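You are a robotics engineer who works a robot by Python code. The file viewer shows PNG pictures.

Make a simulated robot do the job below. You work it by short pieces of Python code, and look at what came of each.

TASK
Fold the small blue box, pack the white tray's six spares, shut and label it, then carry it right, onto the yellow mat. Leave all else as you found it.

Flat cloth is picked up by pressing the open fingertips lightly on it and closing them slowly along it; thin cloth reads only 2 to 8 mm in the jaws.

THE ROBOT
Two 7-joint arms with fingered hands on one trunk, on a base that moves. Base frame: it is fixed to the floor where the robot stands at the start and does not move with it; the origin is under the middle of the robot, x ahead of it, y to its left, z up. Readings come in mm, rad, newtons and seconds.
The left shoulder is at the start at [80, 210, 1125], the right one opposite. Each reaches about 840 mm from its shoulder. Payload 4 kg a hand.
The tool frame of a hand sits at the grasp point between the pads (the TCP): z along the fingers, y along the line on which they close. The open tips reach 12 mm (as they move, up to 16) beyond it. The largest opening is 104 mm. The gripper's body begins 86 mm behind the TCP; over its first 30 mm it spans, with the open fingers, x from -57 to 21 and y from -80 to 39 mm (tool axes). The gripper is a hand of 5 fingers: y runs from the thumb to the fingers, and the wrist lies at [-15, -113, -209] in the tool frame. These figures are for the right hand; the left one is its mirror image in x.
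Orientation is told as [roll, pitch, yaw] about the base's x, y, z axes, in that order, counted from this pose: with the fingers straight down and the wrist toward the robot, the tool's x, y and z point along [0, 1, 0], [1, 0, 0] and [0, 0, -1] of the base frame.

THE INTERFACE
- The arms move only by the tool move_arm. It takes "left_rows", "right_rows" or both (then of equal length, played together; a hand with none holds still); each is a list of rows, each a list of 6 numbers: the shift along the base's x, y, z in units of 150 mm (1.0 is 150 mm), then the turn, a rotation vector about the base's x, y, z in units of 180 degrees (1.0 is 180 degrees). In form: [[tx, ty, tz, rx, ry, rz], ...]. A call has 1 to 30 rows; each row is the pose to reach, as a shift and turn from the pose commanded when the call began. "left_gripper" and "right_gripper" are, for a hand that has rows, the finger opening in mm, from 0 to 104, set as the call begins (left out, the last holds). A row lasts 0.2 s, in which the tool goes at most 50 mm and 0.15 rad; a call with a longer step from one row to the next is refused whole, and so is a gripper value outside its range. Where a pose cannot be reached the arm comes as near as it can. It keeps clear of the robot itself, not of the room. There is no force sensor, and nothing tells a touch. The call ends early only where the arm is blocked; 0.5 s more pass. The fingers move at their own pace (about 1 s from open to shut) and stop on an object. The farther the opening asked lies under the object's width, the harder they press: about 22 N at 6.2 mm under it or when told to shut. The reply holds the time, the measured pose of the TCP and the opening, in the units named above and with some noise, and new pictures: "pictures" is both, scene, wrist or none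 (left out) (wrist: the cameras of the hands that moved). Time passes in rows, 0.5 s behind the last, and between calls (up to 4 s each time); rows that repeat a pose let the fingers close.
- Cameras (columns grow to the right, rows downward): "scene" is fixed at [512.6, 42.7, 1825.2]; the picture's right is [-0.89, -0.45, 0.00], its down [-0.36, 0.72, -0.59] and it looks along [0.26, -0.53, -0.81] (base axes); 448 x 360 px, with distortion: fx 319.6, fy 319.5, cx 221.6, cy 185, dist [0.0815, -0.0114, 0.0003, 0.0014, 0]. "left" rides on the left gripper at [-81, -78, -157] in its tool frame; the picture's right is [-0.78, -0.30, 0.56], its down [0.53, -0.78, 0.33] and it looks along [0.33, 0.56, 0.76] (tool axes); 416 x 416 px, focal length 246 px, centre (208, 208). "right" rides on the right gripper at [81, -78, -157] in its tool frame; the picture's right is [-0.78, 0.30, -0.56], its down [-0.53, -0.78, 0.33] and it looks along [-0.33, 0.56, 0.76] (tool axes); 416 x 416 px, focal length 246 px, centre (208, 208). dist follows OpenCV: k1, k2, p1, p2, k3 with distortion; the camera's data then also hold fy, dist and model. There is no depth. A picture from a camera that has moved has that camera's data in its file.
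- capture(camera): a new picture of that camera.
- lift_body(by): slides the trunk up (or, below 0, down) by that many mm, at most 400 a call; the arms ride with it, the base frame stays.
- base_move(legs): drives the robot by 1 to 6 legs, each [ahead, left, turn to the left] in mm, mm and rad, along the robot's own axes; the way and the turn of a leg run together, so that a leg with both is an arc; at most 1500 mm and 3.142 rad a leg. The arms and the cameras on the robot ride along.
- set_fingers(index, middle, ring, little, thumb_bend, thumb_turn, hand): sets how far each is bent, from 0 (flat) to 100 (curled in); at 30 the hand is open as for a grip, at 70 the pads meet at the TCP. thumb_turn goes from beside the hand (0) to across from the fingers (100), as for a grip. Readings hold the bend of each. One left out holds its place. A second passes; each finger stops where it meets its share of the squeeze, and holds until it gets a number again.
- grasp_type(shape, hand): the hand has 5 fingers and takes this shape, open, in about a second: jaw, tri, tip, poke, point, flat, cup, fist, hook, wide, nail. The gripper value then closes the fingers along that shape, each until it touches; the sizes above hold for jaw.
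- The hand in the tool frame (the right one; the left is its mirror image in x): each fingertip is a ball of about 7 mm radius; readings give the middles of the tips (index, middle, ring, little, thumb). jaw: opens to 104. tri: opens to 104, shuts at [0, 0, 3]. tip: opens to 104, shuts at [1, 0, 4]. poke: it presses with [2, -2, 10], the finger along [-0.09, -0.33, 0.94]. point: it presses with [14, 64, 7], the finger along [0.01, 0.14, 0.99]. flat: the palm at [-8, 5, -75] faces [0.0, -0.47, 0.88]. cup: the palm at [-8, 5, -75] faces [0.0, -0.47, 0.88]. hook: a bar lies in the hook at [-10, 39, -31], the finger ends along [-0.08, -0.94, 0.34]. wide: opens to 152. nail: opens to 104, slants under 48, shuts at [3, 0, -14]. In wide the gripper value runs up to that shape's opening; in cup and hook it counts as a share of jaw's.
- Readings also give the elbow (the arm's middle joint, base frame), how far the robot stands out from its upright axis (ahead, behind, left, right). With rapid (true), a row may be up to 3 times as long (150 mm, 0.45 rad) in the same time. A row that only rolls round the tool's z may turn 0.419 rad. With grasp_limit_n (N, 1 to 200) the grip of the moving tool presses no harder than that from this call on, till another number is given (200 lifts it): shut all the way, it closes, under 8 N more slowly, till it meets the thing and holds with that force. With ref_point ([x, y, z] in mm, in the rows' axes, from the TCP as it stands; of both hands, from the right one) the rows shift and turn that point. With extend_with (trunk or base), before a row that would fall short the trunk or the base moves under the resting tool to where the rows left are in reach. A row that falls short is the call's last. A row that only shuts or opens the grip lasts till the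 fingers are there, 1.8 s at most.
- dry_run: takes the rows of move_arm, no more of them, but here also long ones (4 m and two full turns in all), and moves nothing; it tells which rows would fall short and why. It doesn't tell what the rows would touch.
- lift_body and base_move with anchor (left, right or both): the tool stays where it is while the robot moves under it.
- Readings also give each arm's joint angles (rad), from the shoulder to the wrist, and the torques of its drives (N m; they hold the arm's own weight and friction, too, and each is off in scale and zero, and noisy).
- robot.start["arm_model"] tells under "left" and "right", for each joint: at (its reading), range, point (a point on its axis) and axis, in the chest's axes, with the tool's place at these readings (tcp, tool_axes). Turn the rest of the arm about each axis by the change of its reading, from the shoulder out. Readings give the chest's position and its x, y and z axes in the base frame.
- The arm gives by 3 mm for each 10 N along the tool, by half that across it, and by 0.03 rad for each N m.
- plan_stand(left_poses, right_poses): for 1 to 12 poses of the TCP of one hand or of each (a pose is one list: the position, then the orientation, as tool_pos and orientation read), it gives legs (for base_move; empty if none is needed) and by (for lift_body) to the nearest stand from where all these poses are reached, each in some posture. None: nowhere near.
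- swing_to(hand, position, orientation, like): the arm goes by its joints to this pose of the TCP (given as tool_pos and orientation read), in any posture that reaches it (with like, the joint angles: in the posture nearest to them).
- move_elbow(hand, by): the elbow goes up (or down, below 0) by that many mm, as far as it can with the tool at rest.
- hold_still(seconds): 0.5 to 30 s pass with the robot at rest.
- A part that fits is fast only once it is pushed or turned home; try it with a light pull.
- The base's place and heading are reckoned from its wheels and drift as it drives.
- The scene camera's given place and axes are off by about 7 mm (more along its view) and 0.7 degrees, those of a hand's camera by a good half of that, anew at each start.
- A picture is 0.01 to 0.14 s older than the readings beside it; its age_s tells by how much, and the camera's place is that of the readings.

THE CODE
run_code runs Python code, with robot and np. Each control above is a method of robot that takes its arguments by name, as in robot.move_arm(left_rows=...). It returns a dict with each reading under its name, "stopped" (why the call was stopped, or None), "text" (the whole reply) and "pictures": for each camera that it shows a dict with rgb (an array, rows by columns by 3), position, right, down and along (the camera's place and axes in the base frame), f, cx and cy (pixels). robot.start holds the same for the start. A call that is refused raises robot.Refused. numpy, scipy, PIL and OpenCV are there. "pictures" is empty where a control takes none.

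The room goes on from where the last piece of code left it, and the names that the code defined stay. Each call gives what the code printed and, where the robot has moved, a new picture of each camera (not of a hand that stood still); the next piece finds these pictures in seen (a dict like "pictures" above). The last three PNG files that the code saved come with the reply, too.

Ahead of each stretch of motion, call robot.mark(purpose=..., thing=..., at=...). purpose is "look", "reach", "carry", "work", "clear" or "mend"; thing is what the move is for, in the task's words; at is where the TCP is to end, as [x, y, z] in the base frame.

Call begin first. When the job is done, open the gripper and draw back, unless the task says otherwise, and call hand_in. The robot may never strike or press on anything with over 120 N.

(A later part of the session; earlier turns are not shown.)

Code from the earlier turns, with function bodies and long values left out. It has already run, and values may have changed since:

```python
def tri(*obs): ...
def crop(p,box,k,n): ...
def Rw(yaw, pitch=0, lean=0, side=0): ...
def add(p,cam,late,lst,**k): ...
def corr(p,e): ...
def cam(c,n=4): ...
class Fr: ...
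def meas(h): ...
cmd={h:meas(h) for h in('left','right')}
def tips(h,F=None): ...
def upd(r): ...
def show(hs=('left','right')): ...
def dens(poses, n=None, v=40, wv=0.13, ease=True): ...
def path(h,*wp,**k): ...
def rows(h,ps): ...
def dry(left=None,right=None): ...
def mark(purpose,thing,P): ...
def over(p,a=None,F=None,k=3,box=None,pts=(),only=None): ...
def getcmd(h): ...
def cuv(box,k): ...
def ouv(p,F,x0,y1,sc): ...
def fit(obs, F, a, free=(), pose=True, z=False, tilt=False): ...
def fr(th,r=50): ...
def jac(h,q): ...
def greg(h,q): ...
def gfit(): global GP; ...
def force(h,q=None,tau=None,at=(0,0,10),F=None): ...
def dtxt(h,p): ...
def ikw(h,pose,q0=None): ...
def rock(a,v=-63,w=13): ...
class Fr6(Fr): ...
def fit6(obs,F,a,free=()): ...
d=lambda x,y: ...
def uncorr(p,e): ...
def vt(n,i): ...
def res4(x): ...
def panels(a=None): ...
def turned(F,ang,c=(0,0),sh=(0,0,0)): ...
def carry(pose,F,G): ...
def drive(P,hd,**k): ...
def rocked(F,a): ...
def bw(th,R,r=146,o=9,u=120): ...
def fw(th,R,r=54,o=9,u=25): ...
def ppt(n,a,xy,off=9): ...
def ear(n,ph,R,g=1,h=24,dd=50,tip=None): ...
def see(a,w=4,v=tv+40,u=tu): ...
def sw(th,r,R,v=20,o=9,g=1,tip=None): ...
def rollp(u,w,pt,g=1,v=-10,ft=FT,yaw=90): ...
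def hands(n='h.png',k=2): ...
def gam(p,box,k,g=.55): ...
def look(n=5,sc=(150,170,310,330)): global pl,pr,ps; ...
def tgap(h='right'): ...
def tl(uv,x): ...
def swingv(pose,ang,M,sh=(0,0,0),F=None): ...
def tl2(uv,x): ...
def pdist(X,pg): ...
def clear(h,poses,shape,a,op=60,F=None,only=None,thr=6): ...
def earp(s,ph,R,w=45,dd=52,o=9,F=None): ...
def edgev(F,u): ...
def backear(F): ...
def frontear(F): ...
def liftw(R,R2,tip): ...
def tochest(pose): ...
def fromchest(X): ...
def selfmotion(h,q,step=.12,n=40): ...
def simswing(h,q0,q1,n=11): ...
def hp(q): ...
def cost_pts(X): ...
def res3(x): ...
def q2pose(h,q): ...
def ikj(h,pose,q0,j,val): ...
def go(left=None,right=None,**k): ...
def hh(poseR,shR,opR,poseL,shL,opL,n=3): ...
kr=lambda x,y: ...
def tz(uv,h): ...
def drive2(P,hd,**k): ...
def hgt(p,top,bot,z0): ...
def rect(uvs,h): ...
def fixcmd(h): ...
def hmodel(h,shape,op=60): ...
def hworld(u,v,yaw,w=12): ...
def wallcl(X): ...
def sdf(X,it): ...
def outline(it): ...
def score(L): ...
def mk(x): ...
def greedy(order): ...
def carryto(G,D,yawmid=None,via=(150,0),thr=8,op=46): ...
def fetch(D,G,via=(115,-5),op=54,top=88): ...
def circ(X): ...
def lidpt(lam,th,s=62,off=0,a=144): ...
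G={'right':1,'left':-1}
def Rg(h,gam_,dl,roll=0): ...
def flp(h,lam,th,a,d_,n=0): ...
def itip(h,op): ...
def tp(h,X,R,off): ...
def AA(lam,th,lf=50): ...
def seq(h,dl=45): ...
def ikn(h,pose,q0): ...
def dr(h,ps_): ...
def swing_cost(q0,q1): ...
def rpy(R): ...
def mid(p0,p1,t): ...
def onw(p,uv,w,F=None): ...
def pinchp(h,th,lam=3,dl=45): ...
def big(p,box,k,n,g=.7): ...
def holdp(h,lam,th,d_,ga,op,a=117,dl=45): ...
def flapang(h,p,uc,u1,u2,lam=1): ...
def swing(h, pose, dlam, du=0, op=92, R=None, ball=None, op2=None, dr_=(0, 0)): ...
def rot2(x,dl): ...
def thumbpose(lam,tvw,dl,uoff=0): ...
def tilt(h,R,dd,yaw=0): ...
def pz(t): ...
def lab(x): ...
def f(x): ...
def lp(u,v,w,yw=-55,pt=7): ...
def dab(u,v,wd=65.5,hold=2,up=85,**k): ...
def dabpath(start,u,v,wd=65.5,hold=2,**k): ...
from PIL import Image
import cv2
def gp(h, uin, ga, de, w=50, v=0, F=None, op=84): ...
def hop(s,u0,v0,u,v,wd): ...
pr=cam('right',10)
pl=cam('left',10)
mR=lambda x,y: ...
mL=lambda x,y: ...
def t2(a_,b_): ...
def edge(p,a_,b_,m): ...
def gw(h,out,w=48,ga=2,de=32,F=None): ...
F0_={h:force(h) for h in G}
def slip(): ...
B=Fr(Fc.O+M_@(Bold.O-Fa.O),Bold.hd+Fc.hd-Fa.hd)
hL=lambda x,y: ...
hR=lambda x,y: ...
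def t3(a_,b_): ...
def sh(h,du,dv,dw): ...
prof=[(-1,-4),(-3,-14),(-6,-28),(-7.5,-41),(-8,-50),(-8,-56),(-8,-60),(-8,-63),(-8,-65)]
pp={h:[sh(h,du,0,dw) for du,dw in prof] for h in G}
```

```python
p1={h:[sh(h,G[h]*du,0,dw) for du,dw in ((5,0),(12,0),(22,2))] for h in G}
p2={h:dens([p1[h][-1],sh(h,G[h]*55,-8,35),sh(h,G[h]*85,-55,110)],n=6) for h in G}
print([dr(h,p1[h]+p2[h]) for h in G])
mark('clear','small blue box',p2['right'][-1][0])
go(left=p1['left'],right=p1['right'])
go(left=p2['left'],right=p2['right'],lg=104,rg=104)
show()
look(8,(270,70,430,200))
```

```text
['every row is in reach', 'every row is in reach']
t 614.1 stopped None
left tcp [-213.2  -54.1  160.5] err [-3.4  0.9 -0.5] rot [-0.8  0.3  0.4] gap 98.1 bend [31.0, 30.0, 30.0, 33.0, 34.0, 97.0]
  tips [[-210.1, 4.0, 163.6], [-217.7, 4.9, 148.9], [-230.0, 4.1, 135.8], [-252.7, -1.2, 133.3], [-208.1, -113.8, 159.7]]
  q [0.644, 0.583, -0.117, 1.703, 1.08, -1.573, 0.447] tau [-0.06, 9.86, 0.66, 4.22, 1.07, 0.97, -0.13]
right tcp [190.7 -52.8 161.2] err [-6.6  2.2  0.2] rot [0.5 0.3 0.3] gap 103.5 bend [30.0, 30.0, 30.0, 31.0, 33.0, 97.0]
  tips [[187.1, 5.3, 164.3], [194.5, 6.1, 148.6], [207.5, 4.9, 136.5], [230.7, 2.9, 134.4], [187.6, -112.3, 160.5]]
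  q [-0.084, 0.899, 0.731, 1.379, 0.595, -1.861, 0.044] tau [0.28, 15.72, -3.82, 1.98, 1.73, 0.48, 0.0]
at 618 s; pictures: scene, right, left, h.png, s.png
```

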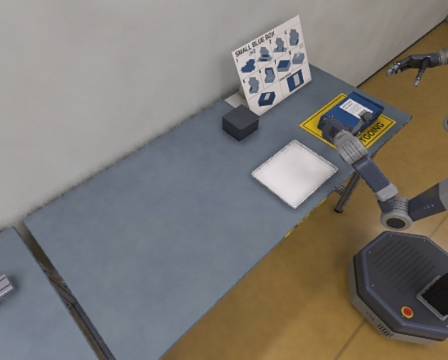

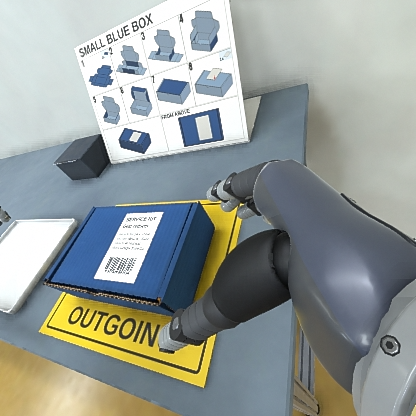

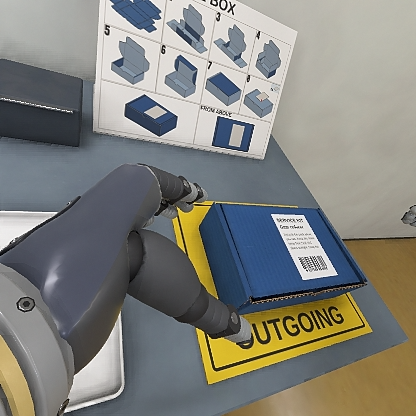

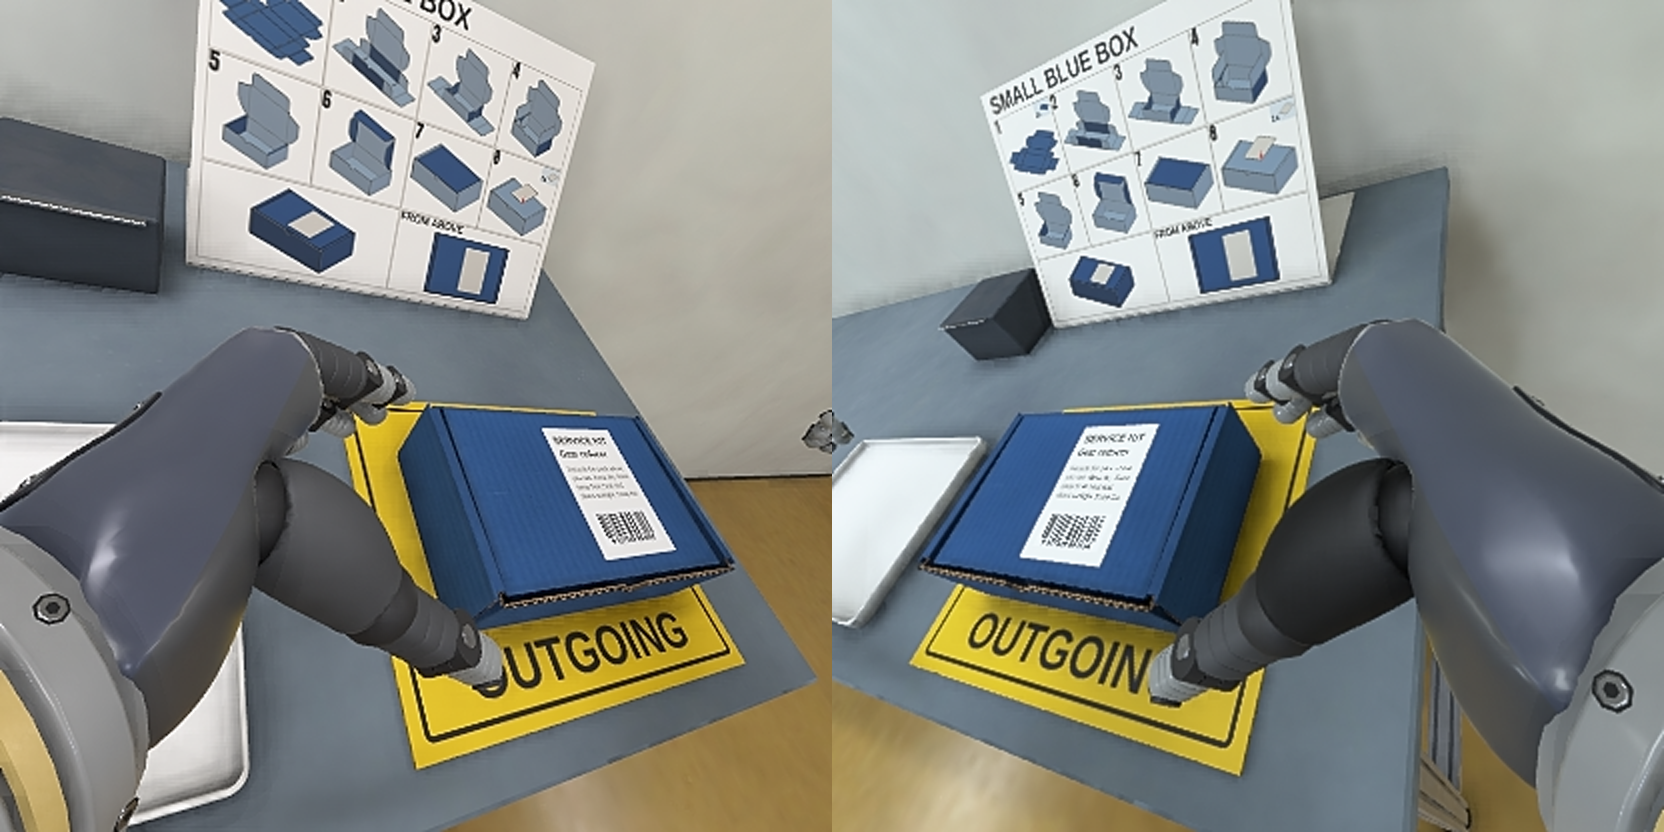

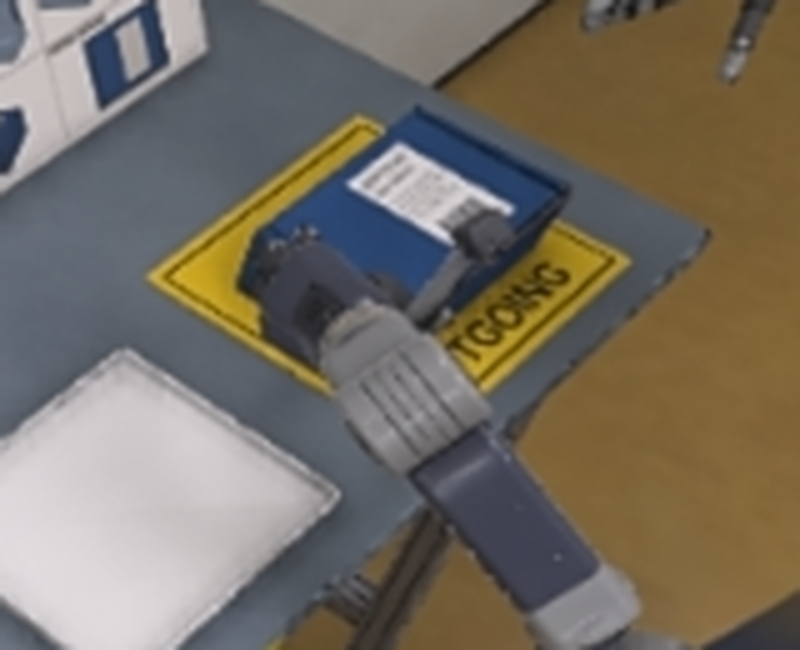

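```python
pl=cam('left',10);pr=cam('right',10);ps=cam('scene',6)
for n,a_,b_ in (('lab far left',(541,429),(1087,425)),('lab far right',(605,430),(1159,425)),('lab near right',(677,549),(1103,566)),('lab near left',(604,560),(1019,557)),
                ('wall back left',(429,404),(1018,412)),('wall back right',(639,416),(1230,402))):
    print(n,t3(a_,b_))
a_=cv2.resize(pl['rgb'][190:330,190:380],None,fx=5,fy=5,interpolation=cv2.INTER_CUBIC);b_=cv2.resize(pr['rgb'][190:330,35:225],None,fx=5,fy=5,interpolation=cv2.INTER_CUBIC)
Image.fromarray(np.hstack([a_,b_])).save('a.png')
# rectify the sign's top view and the real lid
def rect(im,q):
    H=cv2.getPerspectiveTransform(np.float32(q),np.float32([[50,50],[746,50],[746,500],[50,500]]));return cv2.warpPerspective(im,H,(796,550),flags=cv2.INTER_CUBIC)
s_=rect(pr['rgb'],[hR(1187,231),hR(1271,216),hR(1280,281),hR(1201,293)])
r_=rect(pr['rgb'],[hR(1018,412),hR(1230,402),hR(1156,603),hR(922,563)])
Image.fromarray(np.hstack([s_,r_])).save('b.png')
s0_=robot.start['pictures']['scene']['rgb']
Image.fromarray(cv2.resize(np.hstack([s0_,ps['rgb']]).astype(np.uint8),None,fx=2,fy=2,interpolation=cv2.INTER_CUBIC)).save('s.png')
```

```text
lab far left (array([-28.7,  61.1,  73.5]), [2.0, 2.0])
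lab far right (array([46.3, 61.1, 72.8]), [0.4, 0.4])
lab near right (array([ 50.5, -52.4,  69.6]), [0.9, 0.9])
lab near left (array([-29.2, -53.7,  69.2]), [0.5, 0.5])
wall back left (array([-129. ,   80.2,   74.5]), [1.4, 1.4])
wall back right (array([104.2,  79.5,  74. ]), [0.7, 0.7])
at 623 s; pictures: a.png, b.png, s.png
```

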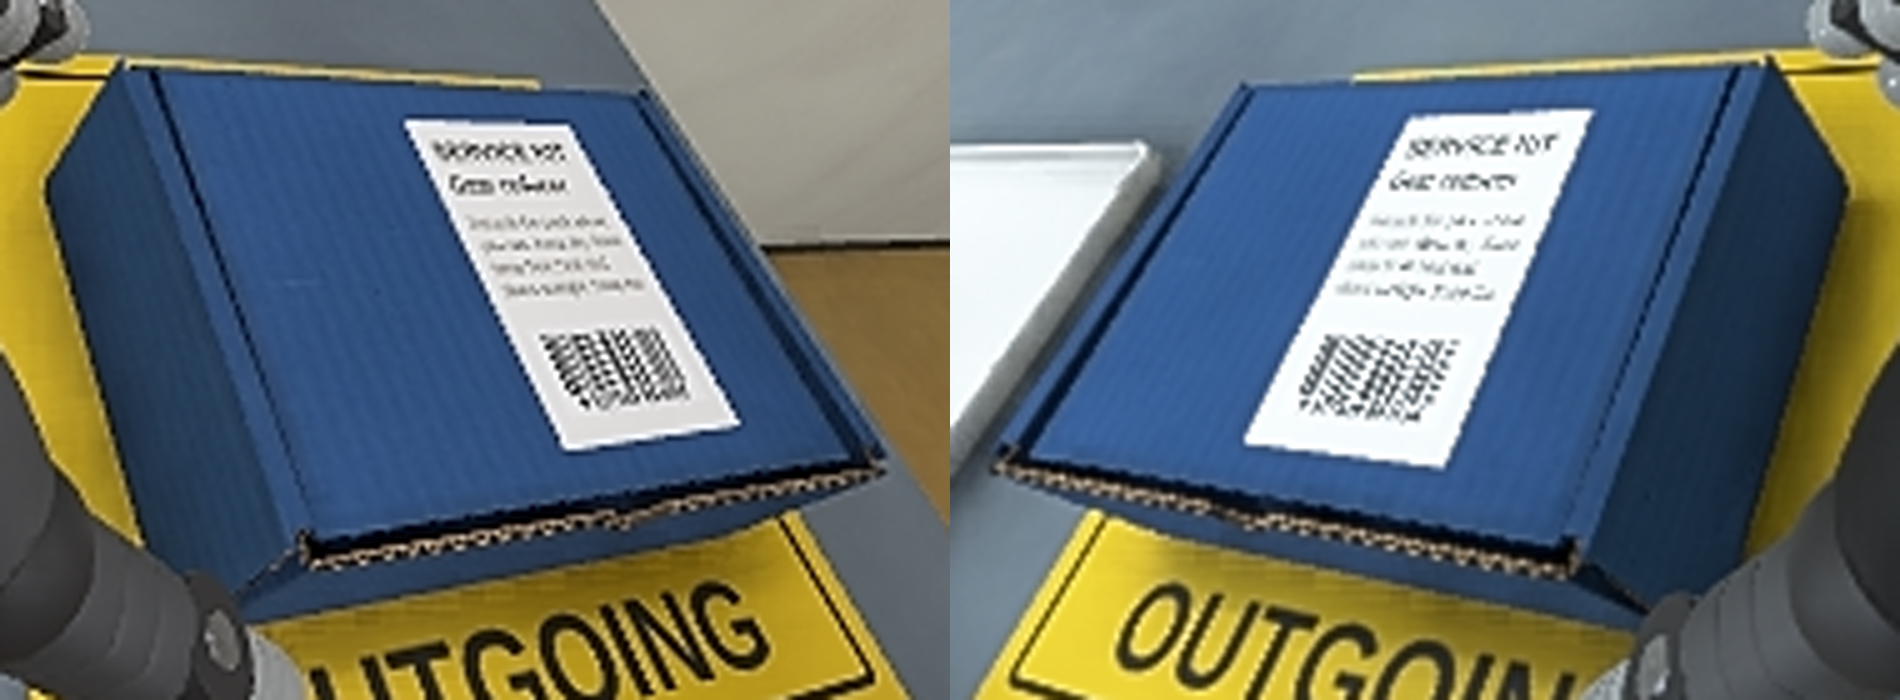

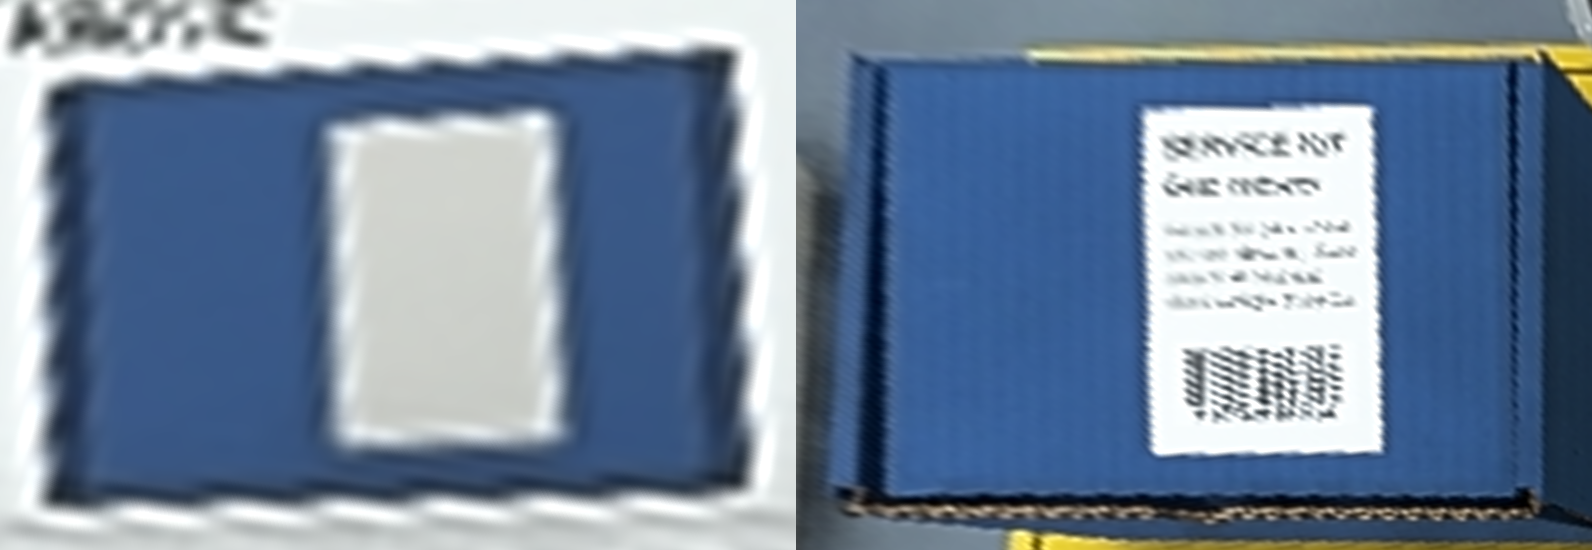

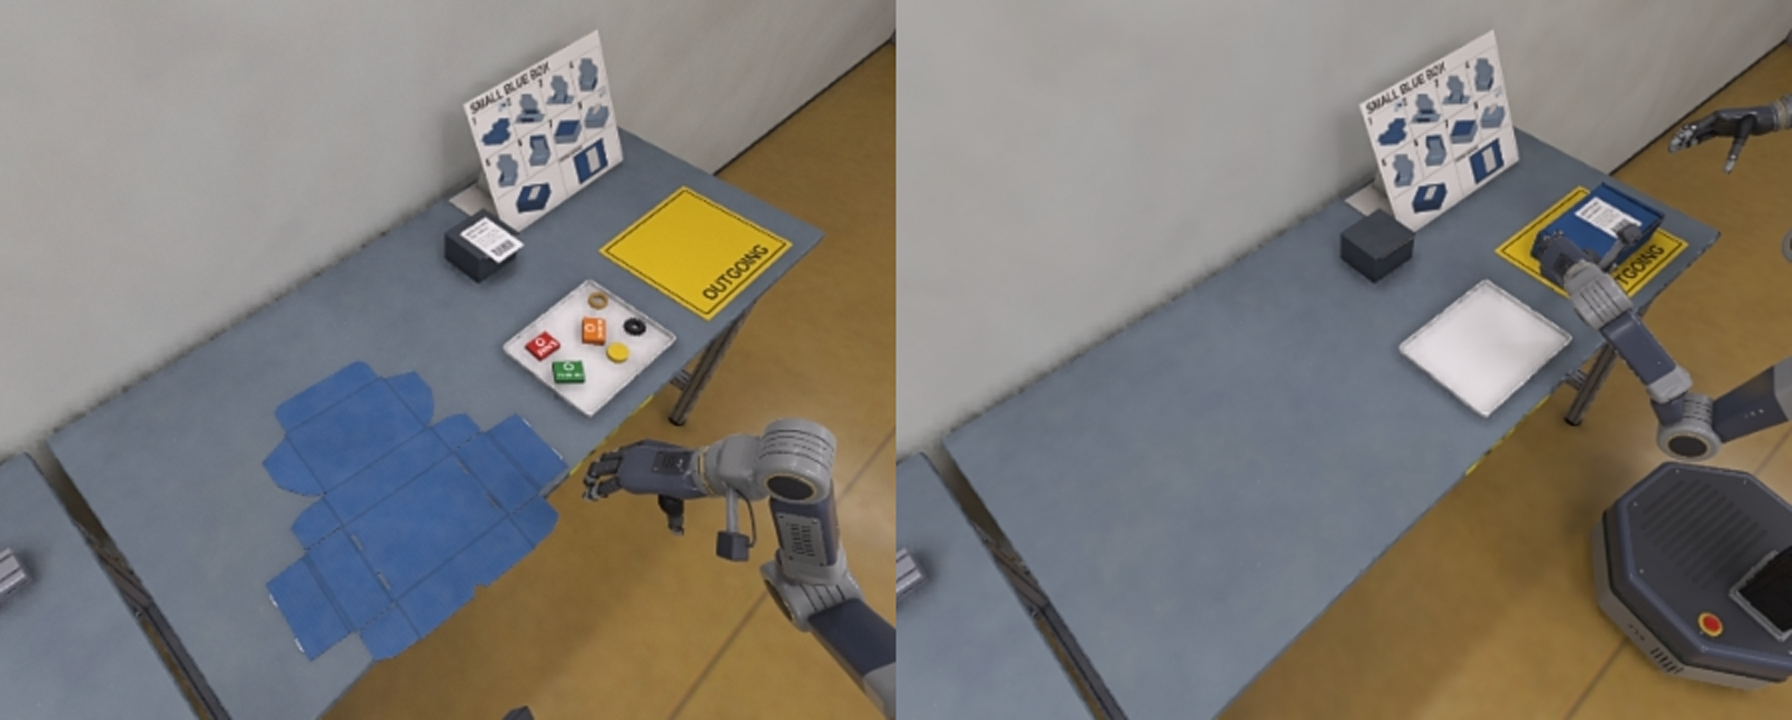

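Request:
hand_in()

```text
Handed in.
```

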